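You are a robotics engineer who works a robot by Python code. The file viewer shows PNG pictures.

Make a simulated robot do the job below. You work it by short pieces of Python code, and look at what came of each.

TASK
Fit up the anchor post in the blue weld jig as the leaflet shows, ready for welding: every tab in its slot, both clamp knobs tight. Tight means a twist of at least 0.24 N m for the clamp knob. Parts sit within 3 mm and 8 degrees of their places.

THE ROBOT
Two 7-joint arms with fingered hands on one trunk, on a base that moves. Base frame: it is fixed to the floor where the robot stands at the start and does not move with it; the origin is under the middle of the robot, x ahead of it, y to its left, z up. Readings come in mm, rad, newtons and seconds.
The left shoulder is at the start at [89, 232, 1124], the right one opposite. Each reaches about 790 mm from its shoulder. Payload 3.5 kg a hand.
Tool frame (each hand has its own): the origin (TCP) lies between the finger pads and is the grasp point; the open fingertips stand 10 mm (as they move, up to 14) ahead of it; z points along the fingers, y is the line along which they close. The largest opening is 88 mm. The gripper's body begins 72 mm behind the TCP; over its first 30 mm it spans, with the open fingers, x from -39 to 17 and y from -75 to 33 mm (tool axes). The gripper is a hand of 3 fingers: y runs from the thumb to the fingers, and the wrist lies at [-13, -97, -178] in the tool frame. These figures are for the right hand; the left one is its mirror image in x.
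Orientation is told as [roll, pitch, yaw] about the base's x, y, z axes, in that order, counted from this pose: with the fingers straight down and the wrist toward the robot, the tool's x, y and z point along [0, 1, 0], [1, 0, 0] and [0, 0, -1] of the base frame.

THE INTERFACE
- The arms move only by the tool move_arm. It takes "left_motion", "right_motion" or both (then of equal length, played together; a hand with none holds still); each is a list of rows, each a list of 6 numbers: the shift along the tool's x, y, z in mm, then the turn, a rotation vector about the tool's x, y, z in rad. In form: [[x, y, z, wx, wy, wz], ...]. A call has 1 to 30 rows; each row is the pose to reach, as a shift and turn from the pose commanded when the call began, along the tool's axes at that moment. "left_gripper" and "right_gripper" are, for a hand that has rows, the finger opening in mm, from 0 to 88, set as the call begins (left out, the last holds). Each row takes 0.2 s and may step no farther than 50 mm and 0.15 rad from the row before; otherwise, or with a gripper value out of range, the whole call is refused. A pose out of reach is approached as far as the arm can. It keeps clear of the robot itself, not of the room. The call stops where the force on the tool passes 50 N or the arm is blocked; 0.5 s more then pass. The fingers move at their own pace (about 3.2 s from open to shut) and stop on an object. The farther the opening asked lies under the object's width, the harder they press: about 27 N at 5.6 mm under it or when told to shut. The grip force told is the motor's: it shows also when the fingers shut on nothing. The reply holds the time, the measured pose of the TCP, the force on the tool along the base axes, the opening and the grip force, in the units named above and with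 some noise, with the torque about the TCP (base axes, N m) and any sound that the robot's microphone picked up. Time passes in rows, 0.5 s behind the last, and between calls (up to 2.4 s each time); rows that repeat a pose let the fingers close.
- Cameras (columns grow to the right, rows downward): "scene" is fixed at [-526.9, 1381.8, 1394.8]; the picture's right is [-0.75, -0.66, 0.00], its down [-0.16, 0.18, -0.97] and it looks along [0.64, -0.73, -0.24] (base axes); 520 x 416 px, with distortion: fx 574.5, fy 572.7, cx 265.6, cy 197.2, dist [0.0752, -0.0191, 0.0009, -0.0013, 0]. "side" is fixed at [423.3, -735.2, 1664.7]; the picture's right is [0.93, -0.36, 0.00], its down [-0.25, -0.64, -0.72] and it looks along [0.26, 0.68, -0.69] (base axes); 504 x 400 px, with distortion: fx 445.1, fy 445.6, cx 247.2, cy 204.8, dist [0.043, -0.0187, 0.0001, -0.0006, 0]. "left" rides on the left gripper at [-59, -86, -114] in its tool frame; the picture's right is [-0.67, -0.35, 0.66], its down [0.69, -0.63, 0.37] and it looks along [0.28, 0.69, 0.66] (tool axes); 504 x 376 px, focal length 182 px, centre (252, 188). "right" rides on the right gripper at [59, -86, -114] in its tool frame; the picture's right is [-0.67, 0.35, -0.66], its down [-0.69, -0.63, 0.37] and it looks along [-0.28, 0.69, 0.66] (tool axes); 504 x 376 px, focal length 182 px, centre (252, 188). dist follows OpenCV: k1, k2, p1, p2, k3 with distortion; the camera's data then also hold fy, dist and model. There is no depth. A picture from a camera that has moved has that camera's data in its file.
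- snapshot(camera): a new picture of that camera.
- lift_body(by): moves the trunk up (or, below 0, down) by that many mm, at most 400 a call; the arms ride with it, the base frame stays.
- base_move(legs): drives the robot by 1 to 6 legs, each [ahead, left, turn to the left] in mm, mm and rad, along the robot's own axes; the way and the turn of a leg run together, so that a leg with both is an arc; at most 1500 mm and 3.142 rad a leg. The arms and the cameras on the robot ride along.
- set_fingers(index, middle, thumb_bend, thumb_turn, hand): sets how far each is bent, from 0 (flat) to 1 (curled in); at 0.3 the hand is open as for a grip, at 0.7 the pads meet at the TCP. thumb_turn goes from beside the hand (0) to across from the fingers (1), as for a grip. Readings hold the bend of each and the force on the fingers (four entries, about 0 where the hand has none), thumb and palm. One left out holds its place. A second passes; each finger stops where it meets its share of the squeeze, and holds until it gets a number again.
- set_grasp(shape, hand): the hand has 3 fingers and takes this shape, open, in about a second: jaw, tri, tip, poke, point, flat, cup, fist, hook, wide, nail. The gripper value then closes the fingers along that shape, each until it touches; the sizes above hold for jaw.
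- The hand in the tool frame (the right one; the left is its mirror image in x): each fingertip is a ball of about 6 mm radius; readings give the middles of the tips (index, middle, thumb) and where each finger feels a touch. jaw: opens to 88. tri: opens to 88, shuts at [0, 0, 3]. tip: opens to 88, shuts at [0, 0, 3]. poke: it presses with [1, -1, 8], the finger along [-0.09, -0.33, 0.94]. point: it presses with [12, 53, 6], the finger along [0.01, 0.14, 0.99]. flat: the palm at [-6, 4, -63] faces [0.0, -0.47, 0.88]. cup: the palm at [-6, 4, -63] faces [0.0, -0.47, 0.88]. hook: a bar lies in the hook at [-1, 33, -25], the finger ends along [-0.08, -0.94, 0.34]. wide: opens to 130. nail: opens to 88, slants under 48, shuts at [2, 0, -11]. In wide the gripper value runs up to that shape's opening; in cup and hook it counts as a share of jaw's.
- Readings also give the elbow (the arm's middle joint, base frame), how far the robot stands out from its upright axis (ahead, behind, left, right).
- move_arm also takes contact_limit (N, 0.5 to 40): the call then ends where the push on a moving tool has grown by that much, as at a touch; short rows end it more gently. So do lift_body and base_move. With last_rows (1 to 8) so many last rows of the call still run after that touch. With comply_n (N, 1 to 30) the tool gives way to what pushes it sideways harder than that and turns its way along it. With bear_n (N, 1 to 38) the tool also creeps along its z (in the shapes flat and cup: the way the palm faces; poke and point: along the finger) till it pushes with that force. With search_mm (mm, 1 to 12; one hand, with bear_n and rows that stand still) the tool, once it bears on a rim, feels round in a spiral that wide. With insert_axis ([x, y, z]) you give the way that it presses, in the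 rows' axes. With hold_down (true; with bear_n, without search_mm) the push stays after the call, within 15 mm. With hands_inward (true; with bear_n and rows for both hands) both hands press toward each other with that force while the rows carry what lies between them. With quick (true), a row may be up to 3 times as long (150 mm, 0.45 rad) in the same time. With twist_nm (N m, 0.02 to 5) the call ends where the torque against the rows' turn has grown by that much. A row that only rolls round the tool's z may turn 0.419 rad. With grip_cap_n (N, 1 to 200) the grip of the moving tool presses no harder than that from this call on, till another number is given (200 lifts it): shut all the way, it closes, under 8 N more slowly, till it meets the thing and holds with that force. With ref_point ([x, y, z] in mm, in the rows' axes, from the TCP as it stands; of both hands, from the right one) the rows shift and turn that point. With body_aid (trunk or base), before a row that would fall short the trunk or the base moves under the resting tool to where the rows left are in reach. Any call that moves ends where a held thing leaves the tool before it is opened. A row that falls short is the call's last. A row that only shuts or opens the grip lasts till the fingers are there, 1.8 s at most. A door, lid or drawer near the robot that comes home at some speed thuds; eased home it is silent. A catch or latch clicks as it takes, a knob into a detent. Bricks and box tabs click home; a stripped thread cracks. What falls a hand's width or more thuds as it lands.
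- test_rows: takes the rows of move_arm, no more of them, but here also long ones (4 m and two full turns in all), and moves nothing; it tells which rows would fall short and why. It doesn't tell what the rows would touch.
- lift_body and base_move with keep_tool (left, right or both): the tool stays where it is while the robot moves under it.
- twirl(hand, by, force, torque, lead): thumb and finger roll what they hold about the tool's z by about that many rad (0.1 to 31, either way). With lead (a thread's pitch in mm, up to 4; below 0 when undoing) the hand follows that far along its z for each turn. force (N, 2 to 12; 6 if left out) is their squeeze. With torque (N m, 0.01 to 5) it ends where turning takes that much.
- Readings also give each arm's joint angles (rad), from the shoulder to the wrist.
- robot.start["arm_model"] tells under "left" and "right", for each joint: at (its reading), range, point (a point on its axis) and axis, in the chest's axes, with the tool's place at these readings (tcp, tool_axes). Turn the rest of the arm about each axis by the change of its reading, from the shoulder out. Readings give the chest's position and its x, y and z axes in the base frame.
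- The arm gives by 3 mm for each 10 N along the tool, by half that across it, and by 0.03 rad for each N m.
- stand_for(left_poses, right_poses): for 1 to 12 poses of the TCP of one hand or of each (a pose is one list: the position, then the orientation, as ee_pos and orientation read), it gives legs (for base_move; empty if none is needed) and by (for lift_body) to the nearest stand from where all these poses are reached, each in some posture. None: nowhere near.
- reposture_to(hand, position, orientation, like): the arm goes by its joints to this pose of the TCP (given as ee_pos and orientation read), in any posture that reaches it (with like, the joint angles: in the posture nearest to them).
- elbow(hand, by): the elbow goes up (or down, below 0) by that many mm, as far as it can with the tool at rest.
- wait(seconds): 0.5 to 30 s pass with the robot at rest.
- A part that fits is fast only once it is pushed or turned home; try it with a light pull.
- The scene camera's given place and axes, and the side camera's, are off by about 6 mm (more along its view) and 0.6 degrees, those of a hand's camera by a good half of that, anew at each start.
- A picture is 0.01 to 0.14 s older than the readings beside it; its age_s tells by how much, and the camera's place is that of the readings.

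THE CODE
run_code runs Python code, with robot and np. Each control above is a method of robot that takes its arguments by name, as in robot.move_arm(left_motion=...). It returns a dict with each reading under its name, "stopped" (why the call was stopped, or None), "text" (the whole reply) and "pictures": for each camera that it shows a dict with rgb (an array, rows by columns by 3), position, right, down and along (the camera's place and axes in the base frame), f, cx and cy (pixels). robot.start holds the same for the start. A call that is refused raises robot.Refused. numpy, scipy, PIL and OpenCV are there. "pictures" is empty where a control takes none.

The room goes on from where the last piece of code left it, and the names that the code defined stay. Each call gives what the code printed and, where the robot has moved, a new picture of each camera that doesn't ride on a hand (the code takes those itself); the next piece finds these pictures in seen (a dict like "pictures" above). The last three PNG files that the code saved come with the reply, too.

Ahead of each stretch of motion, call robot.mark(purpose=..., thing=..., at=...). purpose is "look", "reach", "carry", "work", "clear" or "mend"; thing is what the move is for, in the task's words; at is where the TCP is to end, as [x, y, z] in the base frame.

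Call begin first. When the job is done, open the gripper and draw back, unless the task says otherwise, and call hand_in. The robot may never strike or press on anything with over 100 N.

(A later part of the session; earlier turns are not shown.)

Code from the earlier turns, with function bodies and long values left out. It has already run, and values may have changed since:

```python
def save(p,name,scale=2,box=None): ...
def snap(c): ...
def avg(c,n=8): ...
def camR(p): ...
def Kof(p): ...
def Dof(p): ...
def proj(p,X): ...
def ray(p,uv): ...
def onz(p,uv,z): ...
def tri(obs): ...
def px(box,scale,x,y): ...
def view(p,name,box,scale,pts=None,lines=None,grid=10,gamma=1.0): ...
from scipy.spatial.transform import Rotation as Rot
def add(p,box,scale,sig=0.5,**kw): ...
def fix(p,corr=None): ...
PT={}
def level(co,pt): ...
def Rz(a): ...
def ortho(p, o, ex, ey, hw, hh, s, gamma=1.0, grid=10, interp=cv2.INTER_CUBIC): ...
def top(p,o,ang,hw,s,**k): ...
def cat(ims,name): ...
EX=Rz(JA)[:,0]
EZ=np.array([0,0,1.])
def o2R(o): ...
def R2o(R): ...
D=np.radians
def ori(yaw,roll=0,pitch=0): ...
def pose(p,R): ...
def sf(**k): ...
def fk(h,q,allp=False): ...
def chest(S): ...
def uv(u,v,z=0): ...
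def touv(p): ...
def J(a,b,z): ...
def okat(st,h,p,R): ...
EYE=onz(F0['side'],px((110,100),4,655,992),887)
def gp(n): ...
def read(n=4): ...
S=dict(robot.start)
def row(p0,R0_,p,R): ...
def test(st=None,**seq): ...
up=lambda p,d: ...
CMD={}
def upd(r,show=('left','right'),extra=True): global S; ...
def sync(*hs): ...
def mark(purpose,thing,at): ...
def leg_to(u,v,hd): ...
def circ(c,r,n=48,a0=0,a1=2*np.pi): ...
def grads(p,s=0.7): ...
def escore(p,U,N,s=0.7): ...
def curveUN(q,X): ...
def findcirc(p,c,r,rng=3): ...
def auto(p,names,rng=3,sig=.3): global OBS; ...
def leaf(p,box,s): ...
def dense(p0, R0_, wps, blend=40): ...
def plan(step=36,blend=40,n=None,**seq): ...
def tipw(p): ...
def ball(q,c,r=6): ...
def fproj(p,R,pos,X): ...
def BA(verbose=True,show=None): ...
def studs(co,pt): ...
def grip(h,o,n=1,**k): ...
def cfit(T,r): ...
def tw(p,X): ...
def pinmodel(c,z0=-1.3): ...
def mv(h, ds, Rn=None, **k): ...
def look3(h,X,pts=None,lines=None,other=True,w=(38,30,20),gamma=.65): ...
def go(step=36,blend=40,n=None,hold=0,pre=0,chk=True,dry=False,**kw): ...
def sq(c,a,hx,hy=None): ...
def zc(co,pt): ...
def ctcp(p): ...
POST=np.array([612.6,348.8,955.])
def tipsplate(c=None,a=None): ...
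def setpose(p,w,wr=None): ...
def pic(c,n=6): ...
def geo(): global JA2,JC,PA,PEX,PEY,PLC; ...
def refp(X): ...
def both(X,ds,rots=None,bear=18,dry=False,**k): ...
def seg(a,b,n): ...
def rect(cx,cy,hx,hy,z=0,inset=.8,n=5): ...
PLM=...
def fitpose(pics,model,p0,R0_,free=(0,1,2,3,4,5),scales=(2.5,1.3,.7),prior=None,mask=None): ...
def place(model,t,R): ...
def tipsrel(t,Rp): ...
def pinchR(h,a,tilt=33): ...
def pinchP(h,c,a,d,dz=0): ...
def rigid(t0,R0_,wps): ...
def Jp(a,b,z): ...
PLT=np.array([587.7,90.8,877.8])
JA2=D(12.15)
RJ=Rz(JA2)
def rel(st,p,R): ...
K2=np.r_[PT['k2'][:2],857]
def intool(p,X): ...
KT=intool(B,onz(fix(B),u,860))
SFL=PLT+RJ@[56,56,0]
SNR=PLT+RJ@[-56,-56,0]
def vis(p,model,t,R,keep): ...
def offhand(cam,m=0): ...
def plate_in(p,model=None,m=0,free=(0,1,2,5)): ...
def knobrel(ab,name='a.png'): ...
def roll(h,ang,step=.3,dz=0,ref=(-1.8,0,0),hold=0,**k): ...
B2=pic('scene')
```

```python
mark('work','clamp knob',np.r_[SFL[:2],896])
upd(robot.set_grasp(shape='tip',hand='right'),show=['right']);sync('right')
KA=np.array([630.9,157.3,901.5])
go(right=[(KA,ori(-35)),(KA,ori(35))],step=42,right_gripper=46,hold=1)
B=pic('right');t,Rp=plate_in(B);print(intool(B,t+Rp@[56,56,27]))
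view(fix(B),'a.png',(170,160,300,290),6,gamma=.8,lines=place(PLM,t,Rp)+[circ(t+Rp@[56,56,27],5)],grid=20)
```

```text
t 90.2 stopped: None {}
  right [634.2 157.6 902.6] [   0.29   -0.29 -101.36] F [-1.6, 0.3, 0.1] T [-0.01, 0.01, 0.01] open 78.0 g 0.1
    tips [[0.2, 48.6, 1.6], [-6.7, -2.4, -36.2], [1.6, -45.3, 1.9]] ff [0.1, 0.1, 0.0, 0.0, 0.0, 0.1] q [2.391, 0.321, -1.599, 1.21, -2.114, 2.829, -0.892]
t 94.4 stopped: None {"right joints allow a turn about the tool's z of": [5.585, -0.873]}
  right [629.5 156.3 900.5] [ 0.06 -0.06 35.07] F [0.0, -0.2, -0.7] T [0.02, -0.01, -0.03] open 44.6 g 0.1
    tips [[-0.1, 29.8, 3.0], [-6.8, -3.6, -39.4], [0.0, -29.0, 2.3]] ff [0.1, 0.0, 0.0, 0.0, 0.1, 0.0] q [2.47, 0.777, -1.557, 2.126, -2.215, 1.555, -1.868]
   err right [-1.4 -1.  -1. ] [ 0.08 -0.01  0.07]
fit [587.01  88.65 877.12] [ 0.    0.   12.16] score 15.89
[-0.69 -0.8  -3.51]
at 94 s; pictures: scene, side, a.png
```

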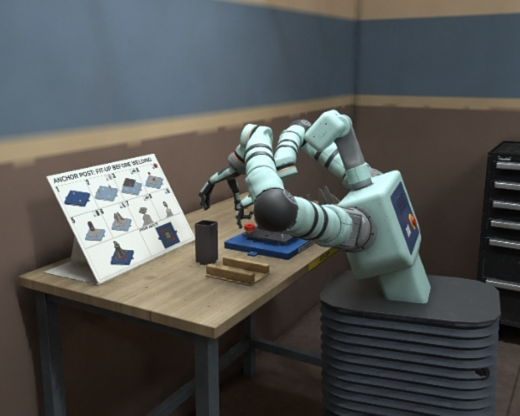

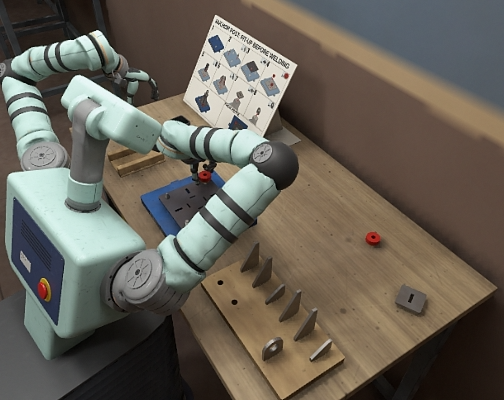

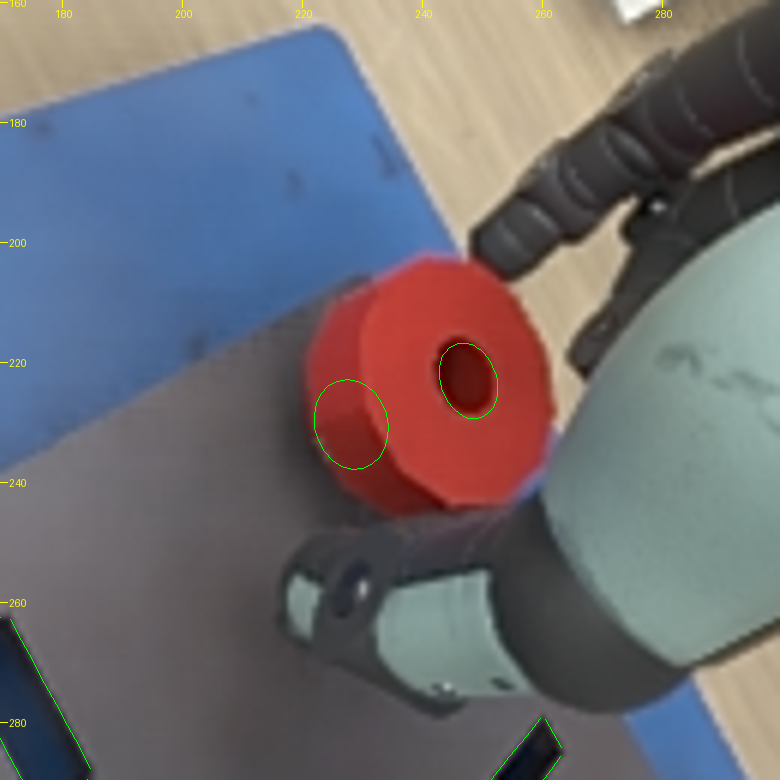

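```python
r=upd(robot.twirl(hand='right',by=12.6,force=7,torque=.34,lead=1.5),show=['right']);sync('right')
def knobh(ab,name='a.png'):
    B=pic('right');t,Rp=plate_in(B);q=fix(B)
    sc=[(escore(B,*curveUN(q,circ(t+Rp@[*ab,z],5))),z) for z in np.arange(16,31,.25)];z=max(sc)[1]
    print('knob top over plate',z,'in tool',intool(B,t+Rp@[*ab,z]),findcirc(B,t+Rp@[*ab,z],5,2)[1])
    view(q,name,(170,160,300,290),6,gamma=.8,lines=place(PLM,t,Rp)+[circ(t+Rp@[*ab,z],5)],grid=20);return z
knobh((56,56))
```

```text
t 135.0 stopped: None {'left_mean force': [-0.1, -0.06, 0.0], 'right_mean force': [0.47, 0.82, 0.08], 'fingers rolled': 12.601, 'strokes': 19}
  right [630.6 156.8 897.7] [ 0.29  0.   34.84] F [0.1, 0.2, 0.1] T [0.02, -0.01, -0.01] open 31.4 g 0.0
    tips [[5.0, 25.0, 3.6], [-7.8, -2.0, -44.2], [-5.8, -24.2, 3.4]] ff [0.1, 0.0, 0.0, 0.0, 0.0, 0.0] q [2.464, 0.775, -1.56, 2.129, -2.222, 1.553, -1.857]
fit [587.29  88.96 877.45] [ 0.    0.   12.29] score 15.61
knob top over plate 22.5 in tool [-0.08 -0.5  -2.05] [-0.28 -0.92]
at 135 s; pictures: scene, side, a.png
```

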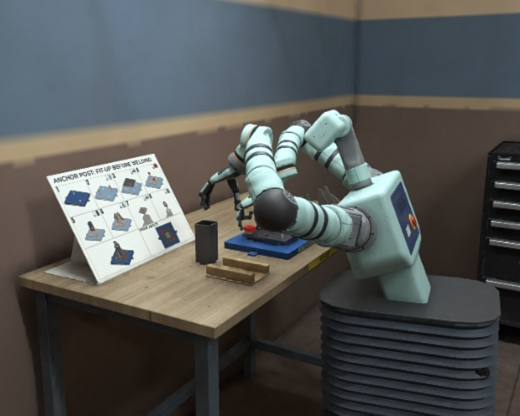

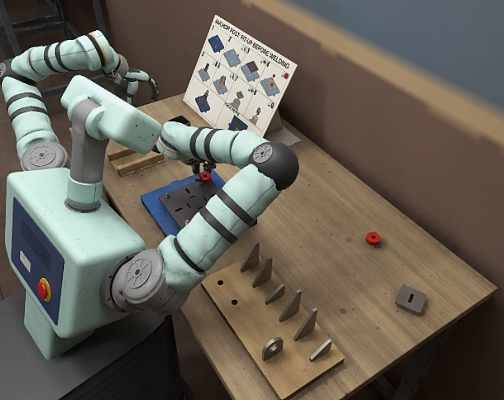

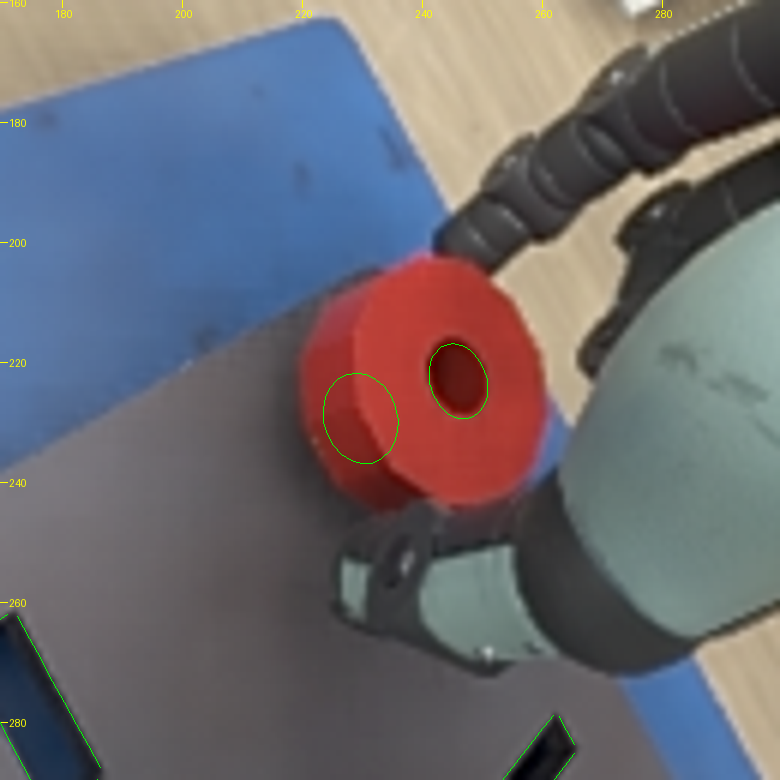

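```python
r=upd(robot.twirl(hand='right',by=12,force=7,torque=.34,lead=2),show=['right']);sync('right')
knobh((56,56))
```

```text
t 179.3 stopped: None {'left_mean force': [0.01, 0.12, 0.01], 'right_mean force': [-3.74, 0.16, -0.02], 'right_touch': [None, None, [2.5, -23.8, 1.9]], 'fingers rolled': 11.99, 'strokes': 18}
  right [621.7 147.3 894.6] [ -0.34   0.   -93.68] F [1.7, 1.9, -0.4] T [-0.01, -0.04, -0.02] open 41.6 g 0.0
    tips [[0.0, 25.5, 4.0], [-7.0, -3.3, -40.1], [1.4, -28.5, 2.3]] ff [0.0, 0.0, 0.0, 0.0, 1.7, 0.0] q [2.525, 0.335, -1.765, 1.335, -1.721, 2.477, -0.747]
fit [ -34991.31 -111229.66 -110915.05] [  0.     0.   -79.64] score 16.95
knob top over plate 16.0 in tool [-27654.68 113473.57 111961.42] [0.03 0.03]
at 179 s; pictures: scene, side, a.png
```

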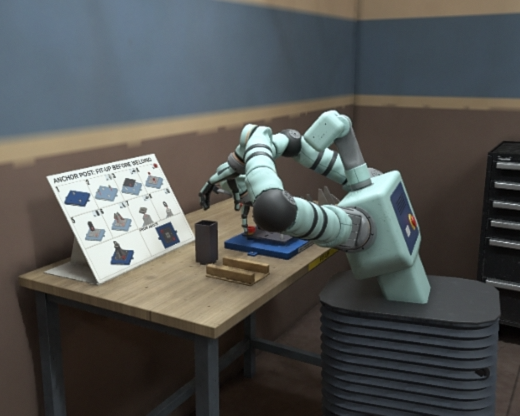

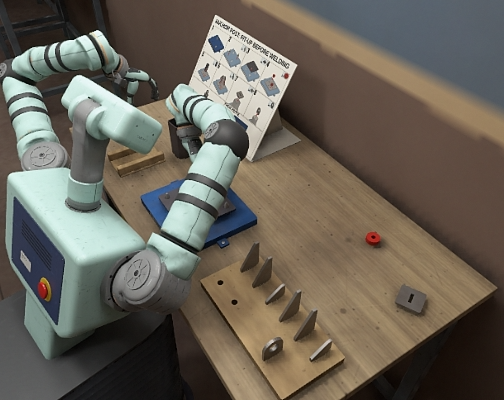

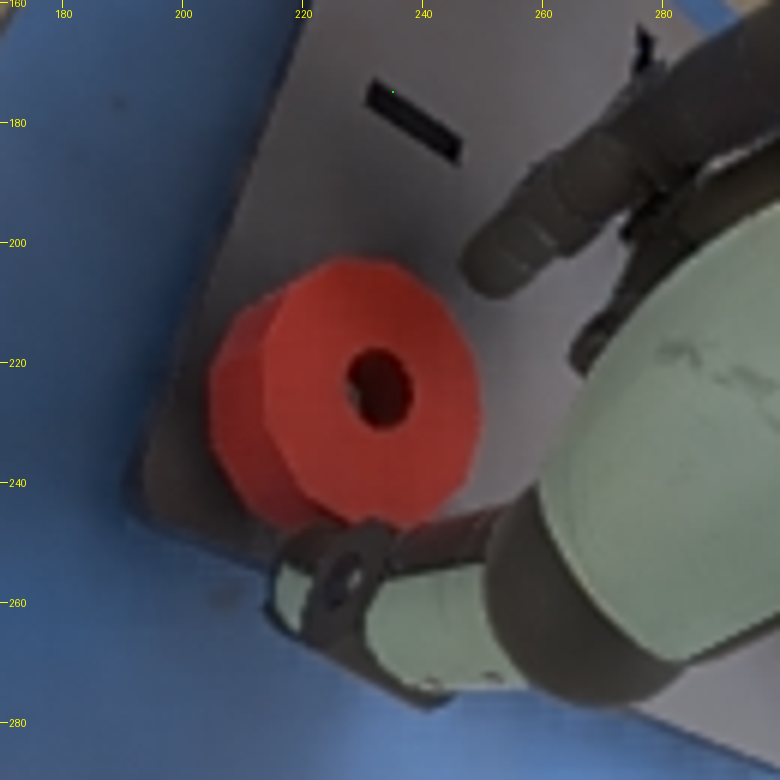

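```python
print(r['text'][-900:])
KA=np.array([630.5,157.2,895.]);R=ori(45)
mark('work','clamp knob',KA)
upd(robot.set_grasp(shape='jaw',hand='right'),show=['right']);sync('right')
go(right=[(KA,ori(-60)),(KA-R@[-1.5,0,0],R)],step=42,right_gripper=50,hold=1)
knobh((56,56))
```

```text
5, -2.047, 1.826]
left_elbow: [228.7, 495.7, 1087.4]
right_ee_pos: [621.7, 147.3, 894.6]
right_orientation: [-0.006, 0.0, -1.635]
right_force: [1.7, 1.9, -0.4]
right_mean force: [-3.74, 0.16, -0.02]
right_torque: [-0.01, -0.04, -0.02]
right_opening: 41.6
right_grasp_force: 0.0
right_shape: tip
right_bend: [0.51, 0.93, 0.5, 0.99]
right_finger forces: [0.0, 0.0, 0.0, 0.0, 1.7, 0.0]
right_fingertips: [[0.0, 25.5, 4.0], [-7.0, -3.3, -40.1], [1.4, -28.5, 2.3]]
right_touch: [-, -, [2.5, -23.8, 1.9]]
right_joint angles: [2.525, 0.335, -1.765, 1.335, -1.721, 2.477, -0.747]
right_elbow: [633.0, -40.2, 1140.2]
trunk travel left (down, up): [-75.0, 379.0]
robot x, y, heading: [214.6, -53.6, 0.381]
stands out: [570.0, 247.0, 574.0, 299.0]
chest position: [295.5, -20.5, 978.0]
chest axes: [[0.8611, 0.3451, -0.3734], [-0.3728, 0.9279, -0.002], [0.3458, 0.141, 0.9277]]
fingers rolled: 11.99
strokes: 18
t 180.2 stopped: None {}
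  right [620.1 147.3 893.9] [ -0.46   0.   -93.68] F [-0.1, -0.8, 0.3] T [-0.02, -0.03, -0.05] open 81.4 g 0.1
    tips [[4.0, 49.9, 2.8], [-9.2, 44.5, 3.3], [0.3, -50.2, 1.6]] ff [0.0, 0.0, 0.1, 0.1, 0.0, 0.1] q [2.525, 0.335, -1.763, 1.337, -1.721, 2.477, -0.747]
t 184.7 stopped: None {"right joints allow a turn about the tool's z of": [5.236, -0.698]}
  right [629.8 159.6 895.1] [ 0.11  0.06 45.09] F [-0.3, -0.1, 0.2] T [0.0, 0.06, 0.03] open 49.0 g 0.1
    tips [[4.7, 29.4, 3.4], [-8.7, 30.5, 2.5], [-0.1, -32.5, 2.7]] ff [0.0, 0.1, 0.1, 0.0, 0.0, 0.1] q [2.496, 0.817, -1.627, 2.143, -2.152, 1.34, -1.936]
   err right [0.36 1.34 0.1 ] [0.04 0.12 0.09]
fit [586.42  89.48 876.76] [ 0.    0.   11.75] score 15.84
knob top over plate 19.75 in tool [-2.56 -2.94 -1.77] [-0.19 -0.75]
at 185 s; pictures: scene, side, a.png
```

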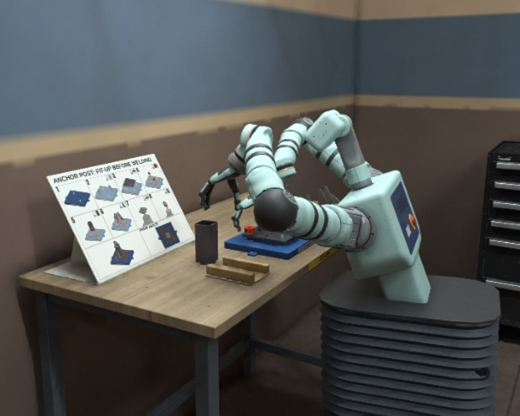

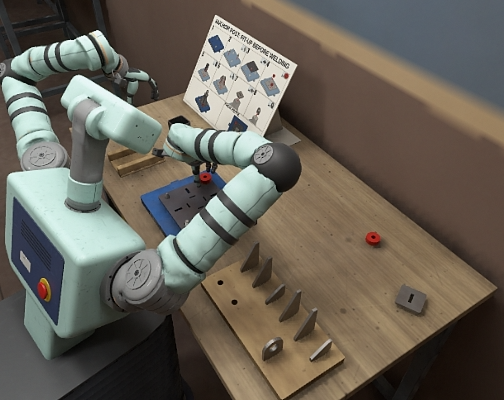

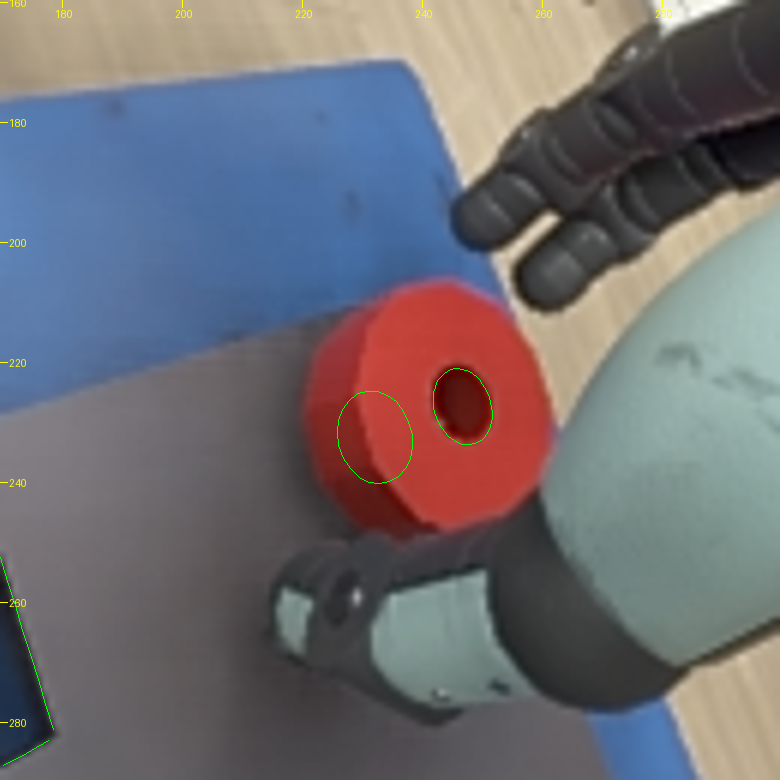

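```python
r=upd(robot.move_arm(right_motion=[[-.5,-1,-.5,0,0,0]]*4,right_gripper=15,grip_cap_n=200),show=['right']);sync('right')
c,e=cfit([x for x in S['right_touch'] if x],16.1);print(c,e)
Ba=pic('right')
roll('right',1.0,step=.06,ref=(*c,0),twist_nm=.33)
Bb=pic('right')
def axtorque(h,X): return np.array(S[h+'_torque'])+np.cross((S[h+'_ee_pos']-X)/1000,S[h+'_force'])
print(axtorque('right',S['right_ee_pos']+S['right_R']@np.r_[c,0]))
cat([top(fix(b),up(SFL,20),JA2,25,12,gamma=.7) for b in(Ba,Bb)],'a.png')
```

```text
t 185.9 stopped: None {'left_mean force': [0.19, -0.05, 0.2], 'right_mean force': [-0.29, 0.83, 0.31], 'right_touch': [[3.9, 16.1, 2.9], [-9.4, 16.1, 2.7], [-0.2, -16.1, 2.6]], "right joints allow a turn about the tool's z of": [5.236, -0.698]}
  right [628.3 158.2 894.7] [ 0.23  0.   45.09] F [-0.6, 1.2, 0.0] T [0.01, 0.01, 0.04] open 23.6 g 26.6
    tips [[5.2, 17.9, 3.4], [-9.1, 19.1, 2.8], [-0.3, -18.7, 1.9]] ff [16.9, 10.1, 0.1, 0.0, 25.3, 0.0] q [2.498, 0.819, -1.625, 2.15, -2.154, 1.342, -1.932]
[-2.41  0.85] [0.4  0.68 0.99]
t 188.3 stopped: stopped in row 7 (right hand): the torque grew by the amount asked; the commanded pose is now the measured one {'right_touch': [[5.0, 14.7, 2.6], [-7.4, 16.3, 4.0], [-3.6, -16.5, 2.2]], "right joints allow a turn about the tool's z of": [4.887, -1.047], 'stopped in row 7 (right hand)': 'the torque grew by the amount asked; the commanded pose is now the measured one'}
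  right [628.9 160.1 895.8] [ 0.11 -0.11 27.44] F [0.6, 2.5, -0.5] T [0.01, -0.05, 0.4] open 21.3 g 27.0
    tips [[6.5, 16.0, 3.2], [-9.1, 19.9, 4.0], [-4.2, -19.5, 2.0]] ff [20.3, 9.9, 0.1, 0.1, 25.5, 0.0] q [2.566, 0.714, -1.655, 2.096, -2.159, 1.539, -1.714]
   elbow [665.9, -143.5, 1177.4]
[ 0.01 -0.05  0.39]
at 188 s; pictures: scene, side, a.png
```

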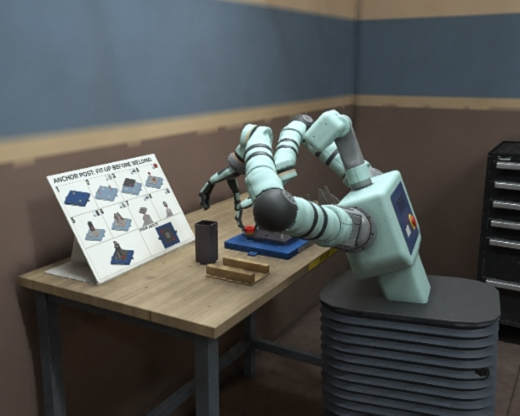

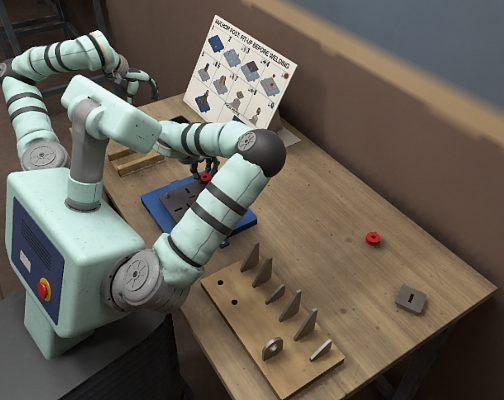

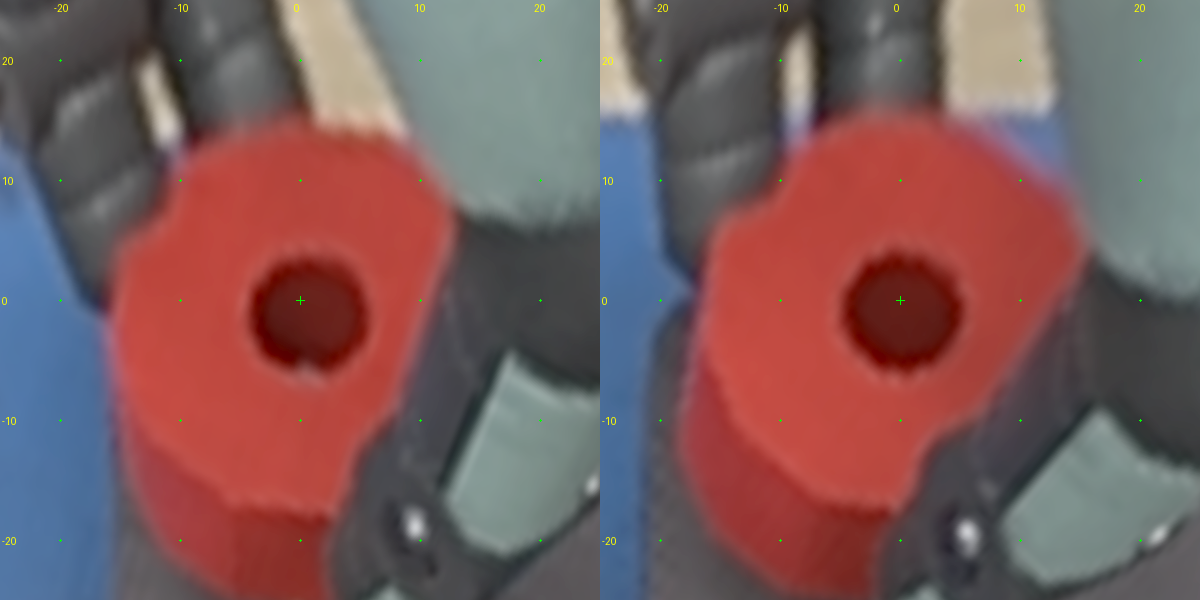

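```python
p,Rc=CMD['right']
mark('clear','clamp knob',p)
grip('right',50);sync('right')
p,Rc=CMD['right'];R=ori(6)
mark('reach','second clamp knob',K2)
go(right=[(up(p,55),Rc),(up(K2,95)-40*EX,R),(up(K2,30),R)],step=36,blend=35);print(S['right_elbow'])
B=pic('right');u,d,s=findcirc(B,PT['k2'],5,5);Kc=onz(fix(B),u,860);print(d,Kc)
view(fix(B),'a.png',(0,0,504,376),2.5,gamma=.8,grid=20,lines=[circ(Kc,16.3),circ(Kc,5)]);A9=B
```

```text
t 189.6 stopped: None {'left_mean force': [-0.08, -0.05, -0.01], 'right_mean force': [0.07, 1.42, -0.22], "right joints allow a turn about the tool's z of": [4.887, -1.047]}
  right [629.3 159.7 895.7] [ 0.06 -0.17 26.99] F [0.5, 0.4, -0.2] T [0.01, -0.04, -0.03] open 49.1 g 0.1
    tips [[5.5, 30.6, 3.3], [-9.1, 30.9, 3.8], [-1.6, -32.2, 1.8]] ff [0.0, 0.0, 0.1, 0.0, 0.1, 0.0] q [2.566, 0.71, -1.658, 2.091, -2.157, 1.545, -1.712]
t 194.4 stopped: None {"right joints allow a turn about the tool's z of": [2.269, -0.349]}
  right [ 955.5 -157.8  886.3] [ 0.17 -0.11  6.02] F [-0.2, 0.3, -0.5] T [0.01, 0.02, 0.0] open 49.1 g 0.0
    tips [[5.5, 30.6, 3.3], [-9.1, 30.9, 3.8], [-1.6, -32.2, 1.8]] ff [0.1, 0.0, 0.0, 0.1, 0.0, 0.1] q [2.318, 1.564, -1.922, 1.707, -2.068, 1.185, -2.482]
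   err right [-1.03  1.8  -0.7 ] [ 0.18 -0.1   0.02]
[660.8, -390.0, 1095.3]
[ 0.27 -0.82] [ 957.32 -159.36  860.  ]
at 194 s; pictures: scene, side, a.png
```

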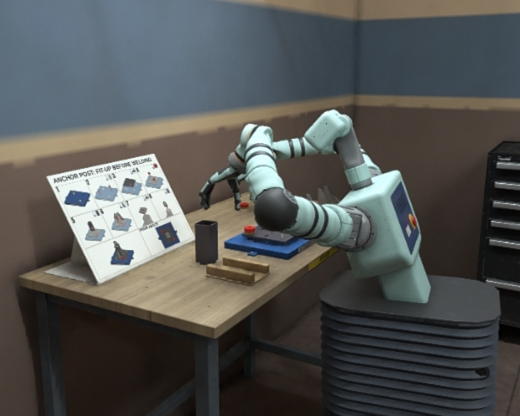

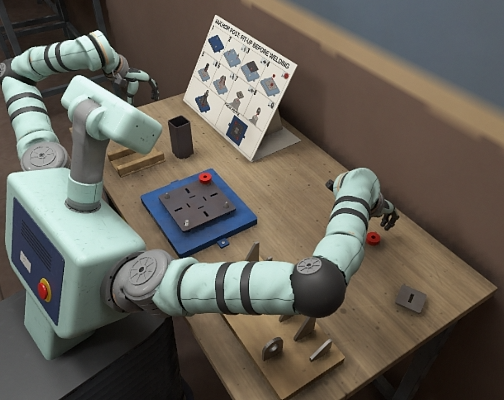

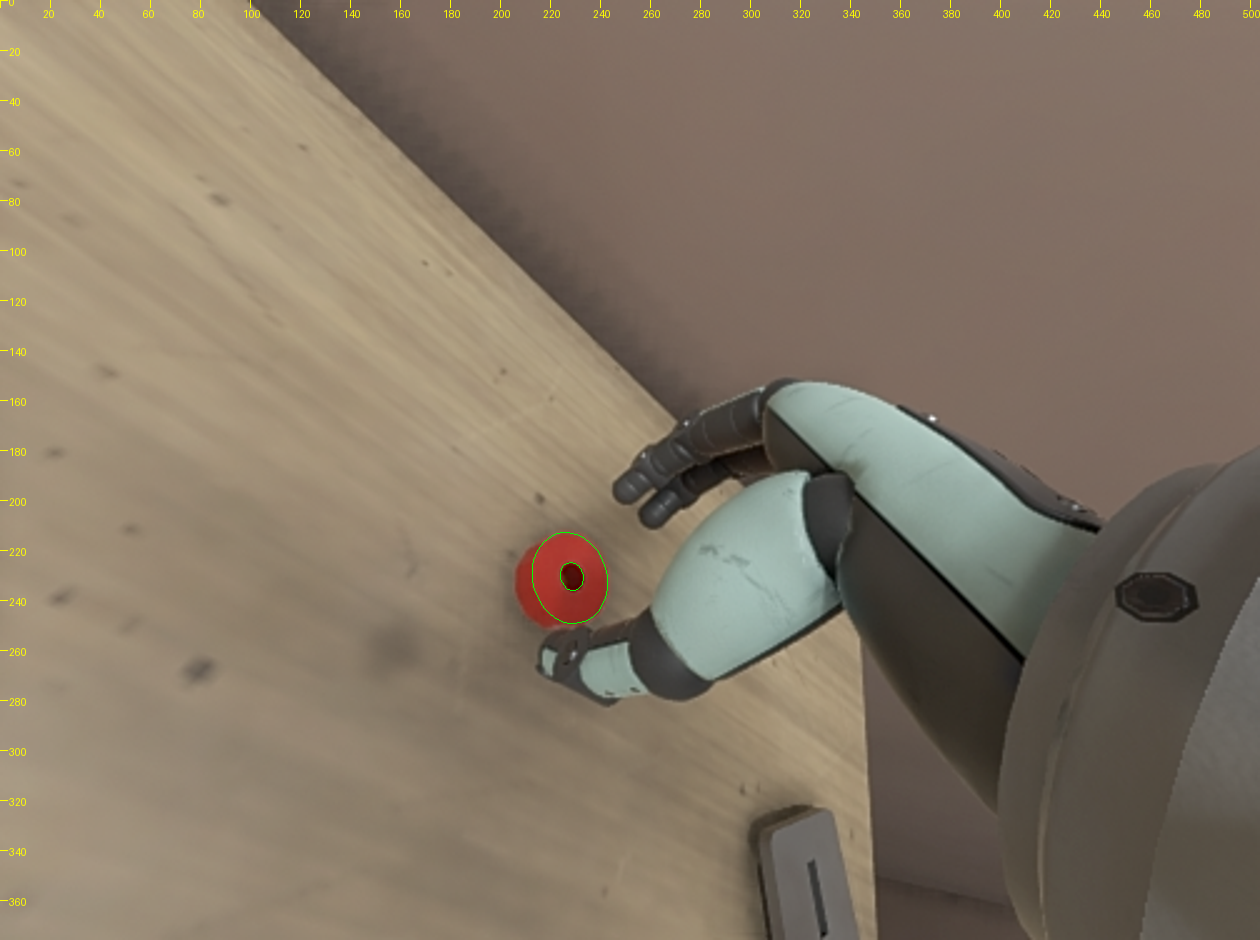

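```python
tgt=np.r_[Kc[:2],857]-R@np.array([-1.6,0,0])
mark('reach','second clamp knob',tgt)
go(right=[(tgt,R)],n=4,right_gripper=44)
grip('right',20,grip_cap_n=14);sync('right')
print(cfit([x for x in S['right_touch'] if x],16.3))
B=pic('right');u,d,s=findcirc(B,Kc,5,6);KT=intool(B,onz(fix(B),u,860));print(u,KT)
def rel(st,p,R):
    u,v,hd,low=st   # low: mm under the start height
    f=low/110;cR=Rz(D(hd))@Rot.from_euler('y',.194+f*.184).as_matrix();cp=uv(u,v,1107-128*f)+Rz(D(hd))@[29+52*f,0,0]
    np_,nR=chest(S);M=nR@cR.T;u_,s_,vt=np.linalg.svd(M);M=u_@vt;return np_+M@(np.array(p)-cp),M@R
def gp(n): return PT[n]-19*EX-42*EZ
JOB=[('sNR%d'%y,'right',Jp(-56,-56,897),ori(y)) for y in(-90,0,45,90)]+[('post','left',up(POST,-25),ori(19)),('postJ','left',Jp(0,0,965),ori(12)),
('g1+','right',gp('g1'),ori(102)),('g2+','right',gp('g2'),ori(102)),('g5+','right',gp('g5'),ori(102)),('g1-','right',gp('g1'),ori(-78)),('g4-','right',gp('g4'),ori(-78)),('g5-','right',gp('g5'),ori(-78)),
('gN','right',Jp(-49,0,915),ori(102)),('gF','right',Jp(49,0,915),ori(102)),('gF-','right',Jp(49,0,915),ori(-78)),('gL','right',Jp(0,49,915),ori(12)),('gR','right',Jp(0,-49,915),ori(12)),('eye+','right',EYE+10*EZ,ori(102)),('eye-','right',EYE+10*EZ,ori(-78)),('eyeJ','right',Jp(0,0,1025),ori(12))]
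for st in [(120,-60,12,0),(130,-100,12,0),(100,-70,12,50)]:
    print(st,[n for n,h,p,R in JOB if not okat(st,h,p,R)])
```

```text
t 195.5 stopped: None {"right joints allow a turn about the tool's z of": [2.269, -0.349]}
  right [ 958.2 -156.4  855.7] [0.17 0.   6.02] F [0.4, 0.5, 0.3] T [0.01, -0.02, -0.02] open 43.7 g 0.1
    tips [[5.2, 26.9, 3.1], [-9.3, 28.5, 2.6], [0.5, -28.3, 2.2]] ff [0.0, 0.0, 0.1, 0.0, 0.1, 0.0] q [2.248, 1.55, -1.923, 1.714, -2.096, 1.114, -2.412]
   err right [ 1.05  1.37 -1.3 ] [0.17 0.02 0.02]
t 196.6 stopped: None {'left_mean force': [0.09, 0.05, 0.05], 'right_mean force': [-0.2, -0.02, -0.07], 'right_touch': [[3.1, 16.3, 2.7], [-6.9, 17.9, 2.8], [-0.5, -14.9, 1.9]], "right joints allow a turn about the tool's z of": [2.269, -0.349]}
  right [ 958.3 -156.5  855.9] [0.29 0.   6.02] F [0.8, 0.4, 0.3] T [0.0, -0.04, -0.01] open 28.6 g 9.4
    tips [[4.6, 19.7, 2.1], [-10.0, 21.3, 4.1], [-0.5, -18.8, 2.2]] ff [5.0, 2.6, 0.1, 0.1, 7.7, 0.0] q [2.248, 1.55, -1.923, 1.714, -2.096, 1.114, -2.412]
(array([-3.72,  1.5 ]), array([-0.  ,  0.41,  0.41]))
[249.13 224.39] [-2.42 -0.66 -3.56]
(120, -60, 12, 0) ['g5+', 'gF-']
(130, -100, 12, 0) ['gF', 'gF-']
(100, -70, 12, 50) ['g5+', 'gF-']
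at 197 s; pictures: scene, side
```

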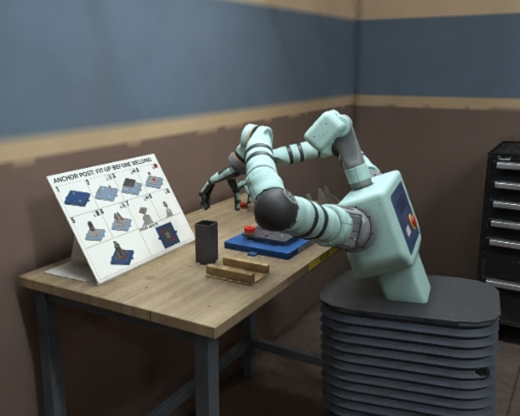

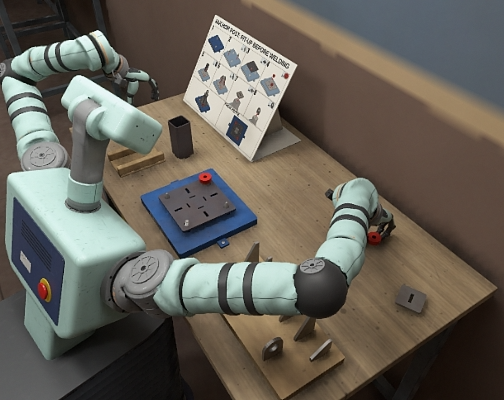

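```python
mark('carry','second clamp knob',np.r_[SNR[:2],902])
p,Rc=CMD['right']
go(right=[(up(p,60),Rc),(uv(745,-130,985),ori(45))],step=34,blend=30)
r=upd(robot.base_move(legs=[leg_to(108,-68,12)]),extra=False)
r=upd(robot.lift_body(by=60),extra=True);sync()
print(S['robot x, y, heading'],touv(np.r_[S['robot x, y, heading'][:2],0]),S['chest position'],S['right_elbow'])
for y in(60,90,110):
    print(y,test(right=[(up(SNR,60),ori(y)),(up(SNR,22),ori(y))]+[(up(SNR,22),ori(y-d)) for d in range(30,331,30)]).split('\n')[0])
```

```text
t 200.1 stopped: None {'right_touch': [[2.1, 16.3, 3.1], [-7.6, 17.8, 3.2], [0.4, -15.2, 1.5]], "right joints allow a turn about the tool's z of": [5.76, -0.175]}
  right [754.9  26.6 985.4] [ 0.    0.34 44.98] F [0.9, 0.0, -0.3] T [-0.03, 0.02, 0.02] open 27.4 g 14.3
    tips [[4.8, 19.0, 2.7], [-10.0, 21.3, 4.1], [-0.5, -18.8, 2.2]] ff [7.5, 4.4, 0.0, 0.0, 12.2, 0.0] q [2.583, 1.377, -1.703, 2.066, -1.805, 1.297, -2.639]
   err right [-0.9   0.18  0.4 ] [-0.24  0.24 -0.02]
t 201.8 stopped: None {'right_touch': [[3.2, 15.8, 3.4], [-8.1, 17.5, 3.2], [0.2, -14.5, 1.9]]}
  left [ 505.   318.6 1019.3] [ 0.17 -0.06 19.14] F [-0.4, -1.2, 0.0] T [-0.02, 0.0, 0.02] open 66.8 g 0.0
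  right [666.8 -58.7 984.4] [ 0.    0.63 35.07] F [0.0, 0.2, -0.3] T [-0.03, 0.04, 0.02] open 27.4 g 13.8
t 203.1 stopped: None {'right_touch': [[3.3, 16.9, 3.2], [-7.6, 18.5, 3.0], [-1.3, -14.9, 1.6]]}
  left [ 505.1  318.3 1078.7] [ 0.06  0.17 19.31] F [0.3, 0.4, -0.3] T [-0.01, 0.04, -0.01] open 66.8 g 0.0
    tips [[-5.1, 39.8, 3.6], [8.9, 39.7, 3.5], [-0.1, -40.9, 1.7]] ff [0.0, 0.1, 0.0, 0.1, 0.0, 0.1] q [1.775, 1.703, -0.796, 2.227, 2.257, -1.981, 1.773]
  right [ 667.8  -59.7 1043.3] [ 0.    0.69 35.07] F [-0.1, -0.3, -0.3] T [-0.01, 0.0, -0.01] open 27.5 g 13.6
    tips [[4.8, 19.0, 2.7], [-10.0, 21.3, 4.1], [-1.1, -18.9, 2.1]] ff [7.7, 5.2, 0.1, 0.1, 12.4, 0.1] q [2.084, 1.29, -1.309, 1.976, -1.991, 1.452, -2.731]
[122.2, -41.2, 0.204] [111.08 -65.51   0.  ] [175.0, -31.3, 1052.3] [514.0, -396.2, 1180.3]
60 every row is in reach
90 right hand would fall short: row 1, 2, 10, 11, 12, 13 (row 1: joint 7 at its end (1 is at the shoulder); short by 62.0 mm and 0.332 rad; another posture of the arm reaches the last pose; with body_aid the robot looks for a place from which the rows are in reach)
110 right hand would fall short: row 1, 2, 3, 11, 12, 13 (row 1: joint 7 at its end (1 is at the shoulder); short by 119.0 mm and 0.855 rad; another posture of the arm reaches the last pose; with body_aid the robot looks for a place from which the rows are in reach)
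at 203 s; pictures: scene, side
```

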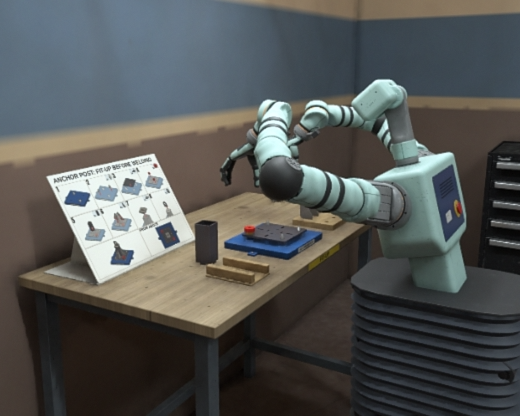

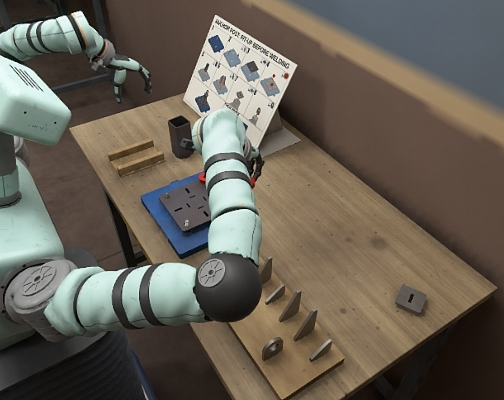

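```python
R=ori(58);tgt=np.r_[SNR[:2]+[0,-.5],908]-R@np.array([-2.6,0.3,0])
go(right=[(up(tgt,40),R),(tgt,R)],step=30,blend=30,hold=1);print(S['right_elbow'])
off=knobrel((-56,-56))
```

```text
t 205.3 stopped: None {'right_touch': [[3.5, 17.1, 3.9], [-7.9, 17.0, 2.8], [0.0, -15.3, 2.6]], "right joints allow a turn about the tool's z of": [6.109, -0.349]}
  right [540.5  25.9 909.5] [-0.06 -0.29 57.81] F [-0.5, 0.3, -0.8] T [-0.05, -0.02, 0.01] open 27.5 g 13.7
    tips [[4.8, 19.0, 2.7], [-10.0, 21.3, 4.1], [0.0, -19.1, 1.9]] ff [8.0, 4.5, 0.0, 0.0, 12.1, 0.1] q [1.878, 1.038, -1.367, 2.334, -2.332, 1.244, -2.407]
   err right [-1.88  1.01  1.5 ] [ 0.21 -0.2  -0.19]
[561.7, -340.5, 1125.8]
fit [586.95  90.2  876.65] [ 0.    0.   11.81] score 16.05
knob px [249.14 224.51] rel. stud [-0.76  0.38 36.5 ]
at 205 s; pictures: scene, side, a.png
```

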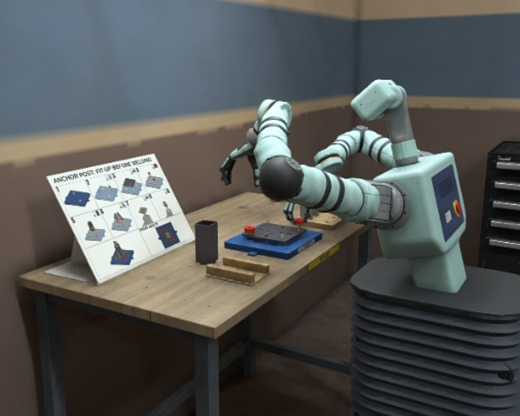

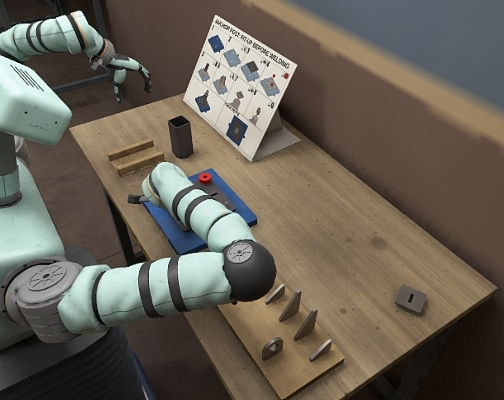

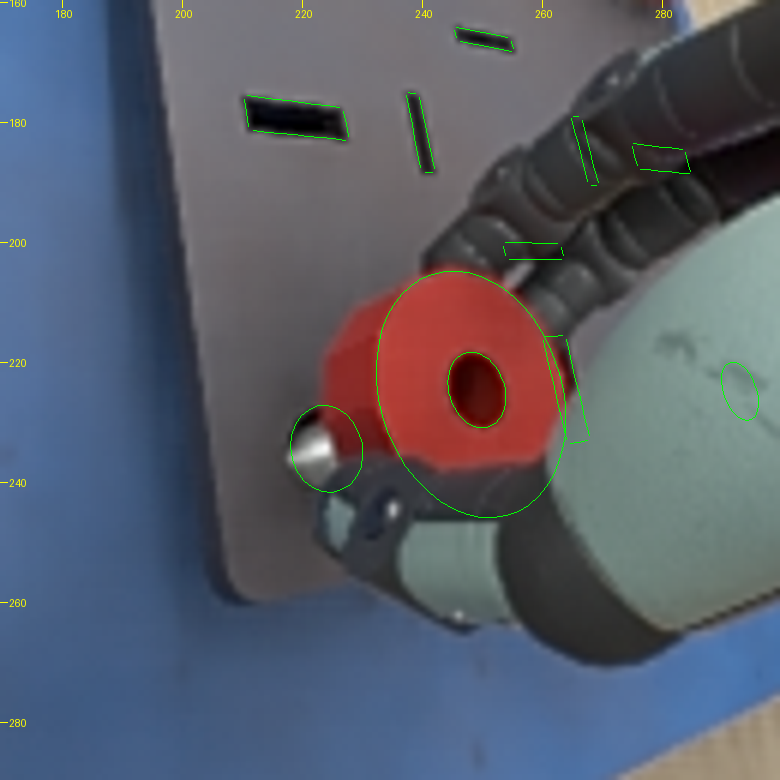

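```python
r=mv('right',[[.2,-.5,-z] for z in(2.5,5,7,8.5,10,11.5,13)],contact_limit=3)
off=knobrel((-56,-56))
B2=pic('scene');view(fix(B2),'b.png',(272,198,322,248),14,gamma=.8,pts=[up(SNR,28),up(SNR,8)])
```

```text
t 206.9 stopped: stopped in row 6 (right hand): the force on the tool changed by as much as was asked; the commanded pose now lies on the row's line, as far along as the tool got {'right_touch': [[2.6, 16.0, 3.3], [-8.0, 16.9, 3.3], [0.8, -16.1, 2.2]], "right joints allow a turn about the tool's z of": [6.109, -0.349], 'stopped in row 6 (right hand)': "the force on the tool changed by as much as was asked; the commanded pose now lies on the row's line, as far along as the tool got"}
  right [542.5  25.4 903.1] [-0.29 -0.46 57.93] F [-0.4, -1.3, 1.2] T [0.01, -0.02, -0.02] open 28.2 g 12.3
    tips [[4.8, 19.0, 2.7], [-8.5, 20.6, 2.7], [1.0, -20.5, 1.8]] ff [6.0, 3.8, 0.0, 0.1, 10.8, 0.1] q [1.861, 1.037, -1.379, 2.337, -2.358, 1.237, -2.396]
fit [587.79  90.52 877.54] [ 0.  0. 12.] score 16.19
knob px [249.09 225.22] rel. stud [-0.98 -1.34 28.97]
at 207 s; pictures: scene, side, a.png, b.png
```

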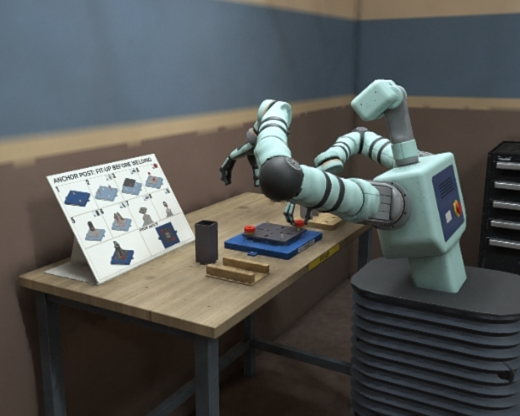

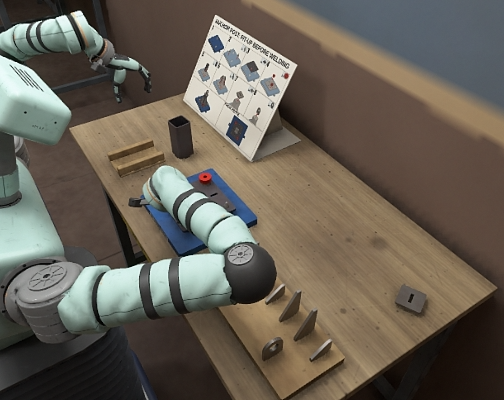

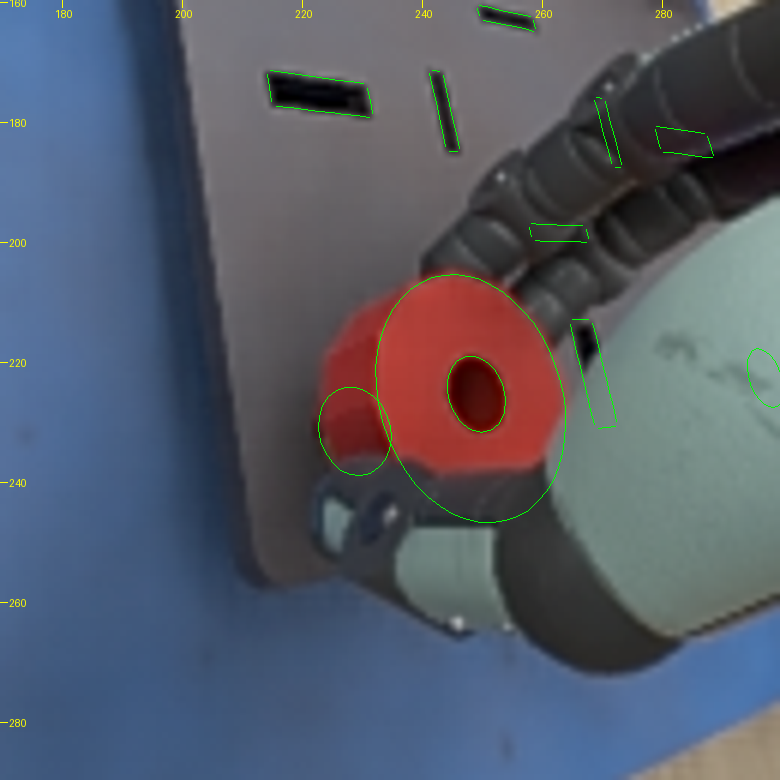

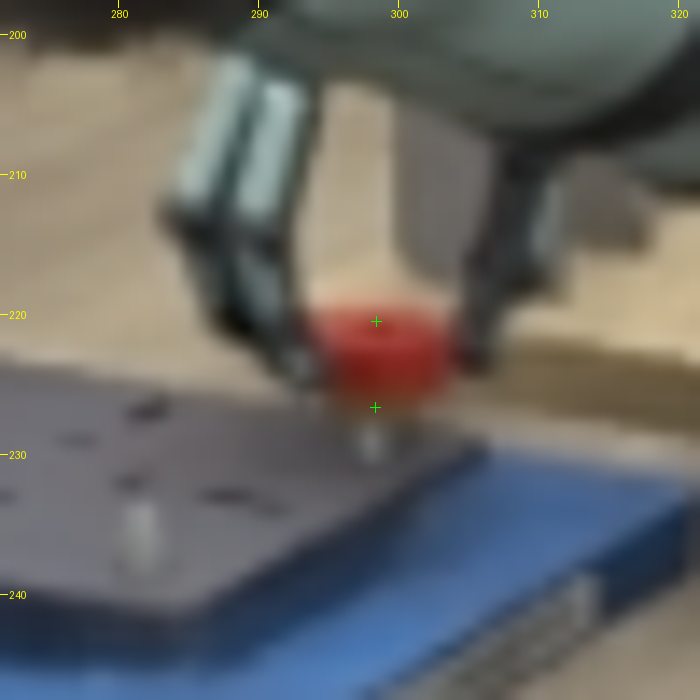

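```python
mark('work','second clamp knob',S['right_ee_pos'])
ang=[.08,.25,.5,.75,1,1.25,1.5,1.75,2,2.25,2.42,2.5]
r=upd(robot.move_arm(right_motion=[[0,.6,0,0,0,a] for a in ang],ref_point=[-2.5,.3,0],bear_n=4,twist_nm=.2),show=['right']);sync('right');print(S['right_elbow'])
B2=pic('scene');view(fix(B2),'b.png',(272,198,322,248),14,gamma=.8,pts=[up(SNR,28),up(SNR,8)])
if S['stopped'] is None: r=mv('right',[[0,0,1.3],[0,0,2.8],[0,0,2.8],[0,0,2.8]])
B=pic('right');view(fix(B),'a.png',(0,100,330,376),3,gamma=.8,lines=place(PLM,PLT,RJ)+[circ(up(SNR,27),5)],grid=20)
```

```text
t 209.6 stopped: None {'right_touch': [[3.3, 16.5, 3.9], [-8.3, 17.2, 3.2], [1.9, -15.0, 2.0]], "right joints allow a turn about the tool's z of": [3.665, -2.967]}
  right [548.3  25.1 901.5] [  0.52   0.11 -84.91] F [3.6, -1.5, 4.1] T [-0.07, -0.02, 0.04] open 26.4 g 13.7
    tips [[4.6, 20.4, 4.0], [-8.5, 20.6, 2.7], [0.8, -19.0, 1.6]] ff [10.8, 4.9, 0.0, 0.1, 12.3, 0.0] q [2.08, 0.456, -1.517, 1.663, -2.323, 2.63, -0.925]
[559.3, -160.2, 1140.4]
t 210.6 stopped: None {'left_mean force': [-0.25, 0.33, 0.03], 'right_mean force': [1.88, -0.25, -1.15], 'right_touch': [[4.0, 16.5, 4.1], [-8.9, 18.9, 2.8], [0.7, -14.6, 2.5]], "right joints allow a turn about the tool's z of": [3.665, -2.967]}
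  right [548.5  25.9 901.1] [  0.29   0.11 -85.03] F [0.5, -1.9, -2.4] T [-0.08, 0.01, -0.03] open 26.2 g 13.4
    tips [[4.4, 18.9, 4.4], [-8.5, 20.6, 2.7], [1.9, -18.6, 2.4]] ff [8.1, 4.5, 0.1, 0.1, 11.1, 0.0] q [2.103, 0.459, -1.538, 1.663, -2.264, 2.587, -0.895]
at 211 s; pictures: scene, side, b.png, a.png
```

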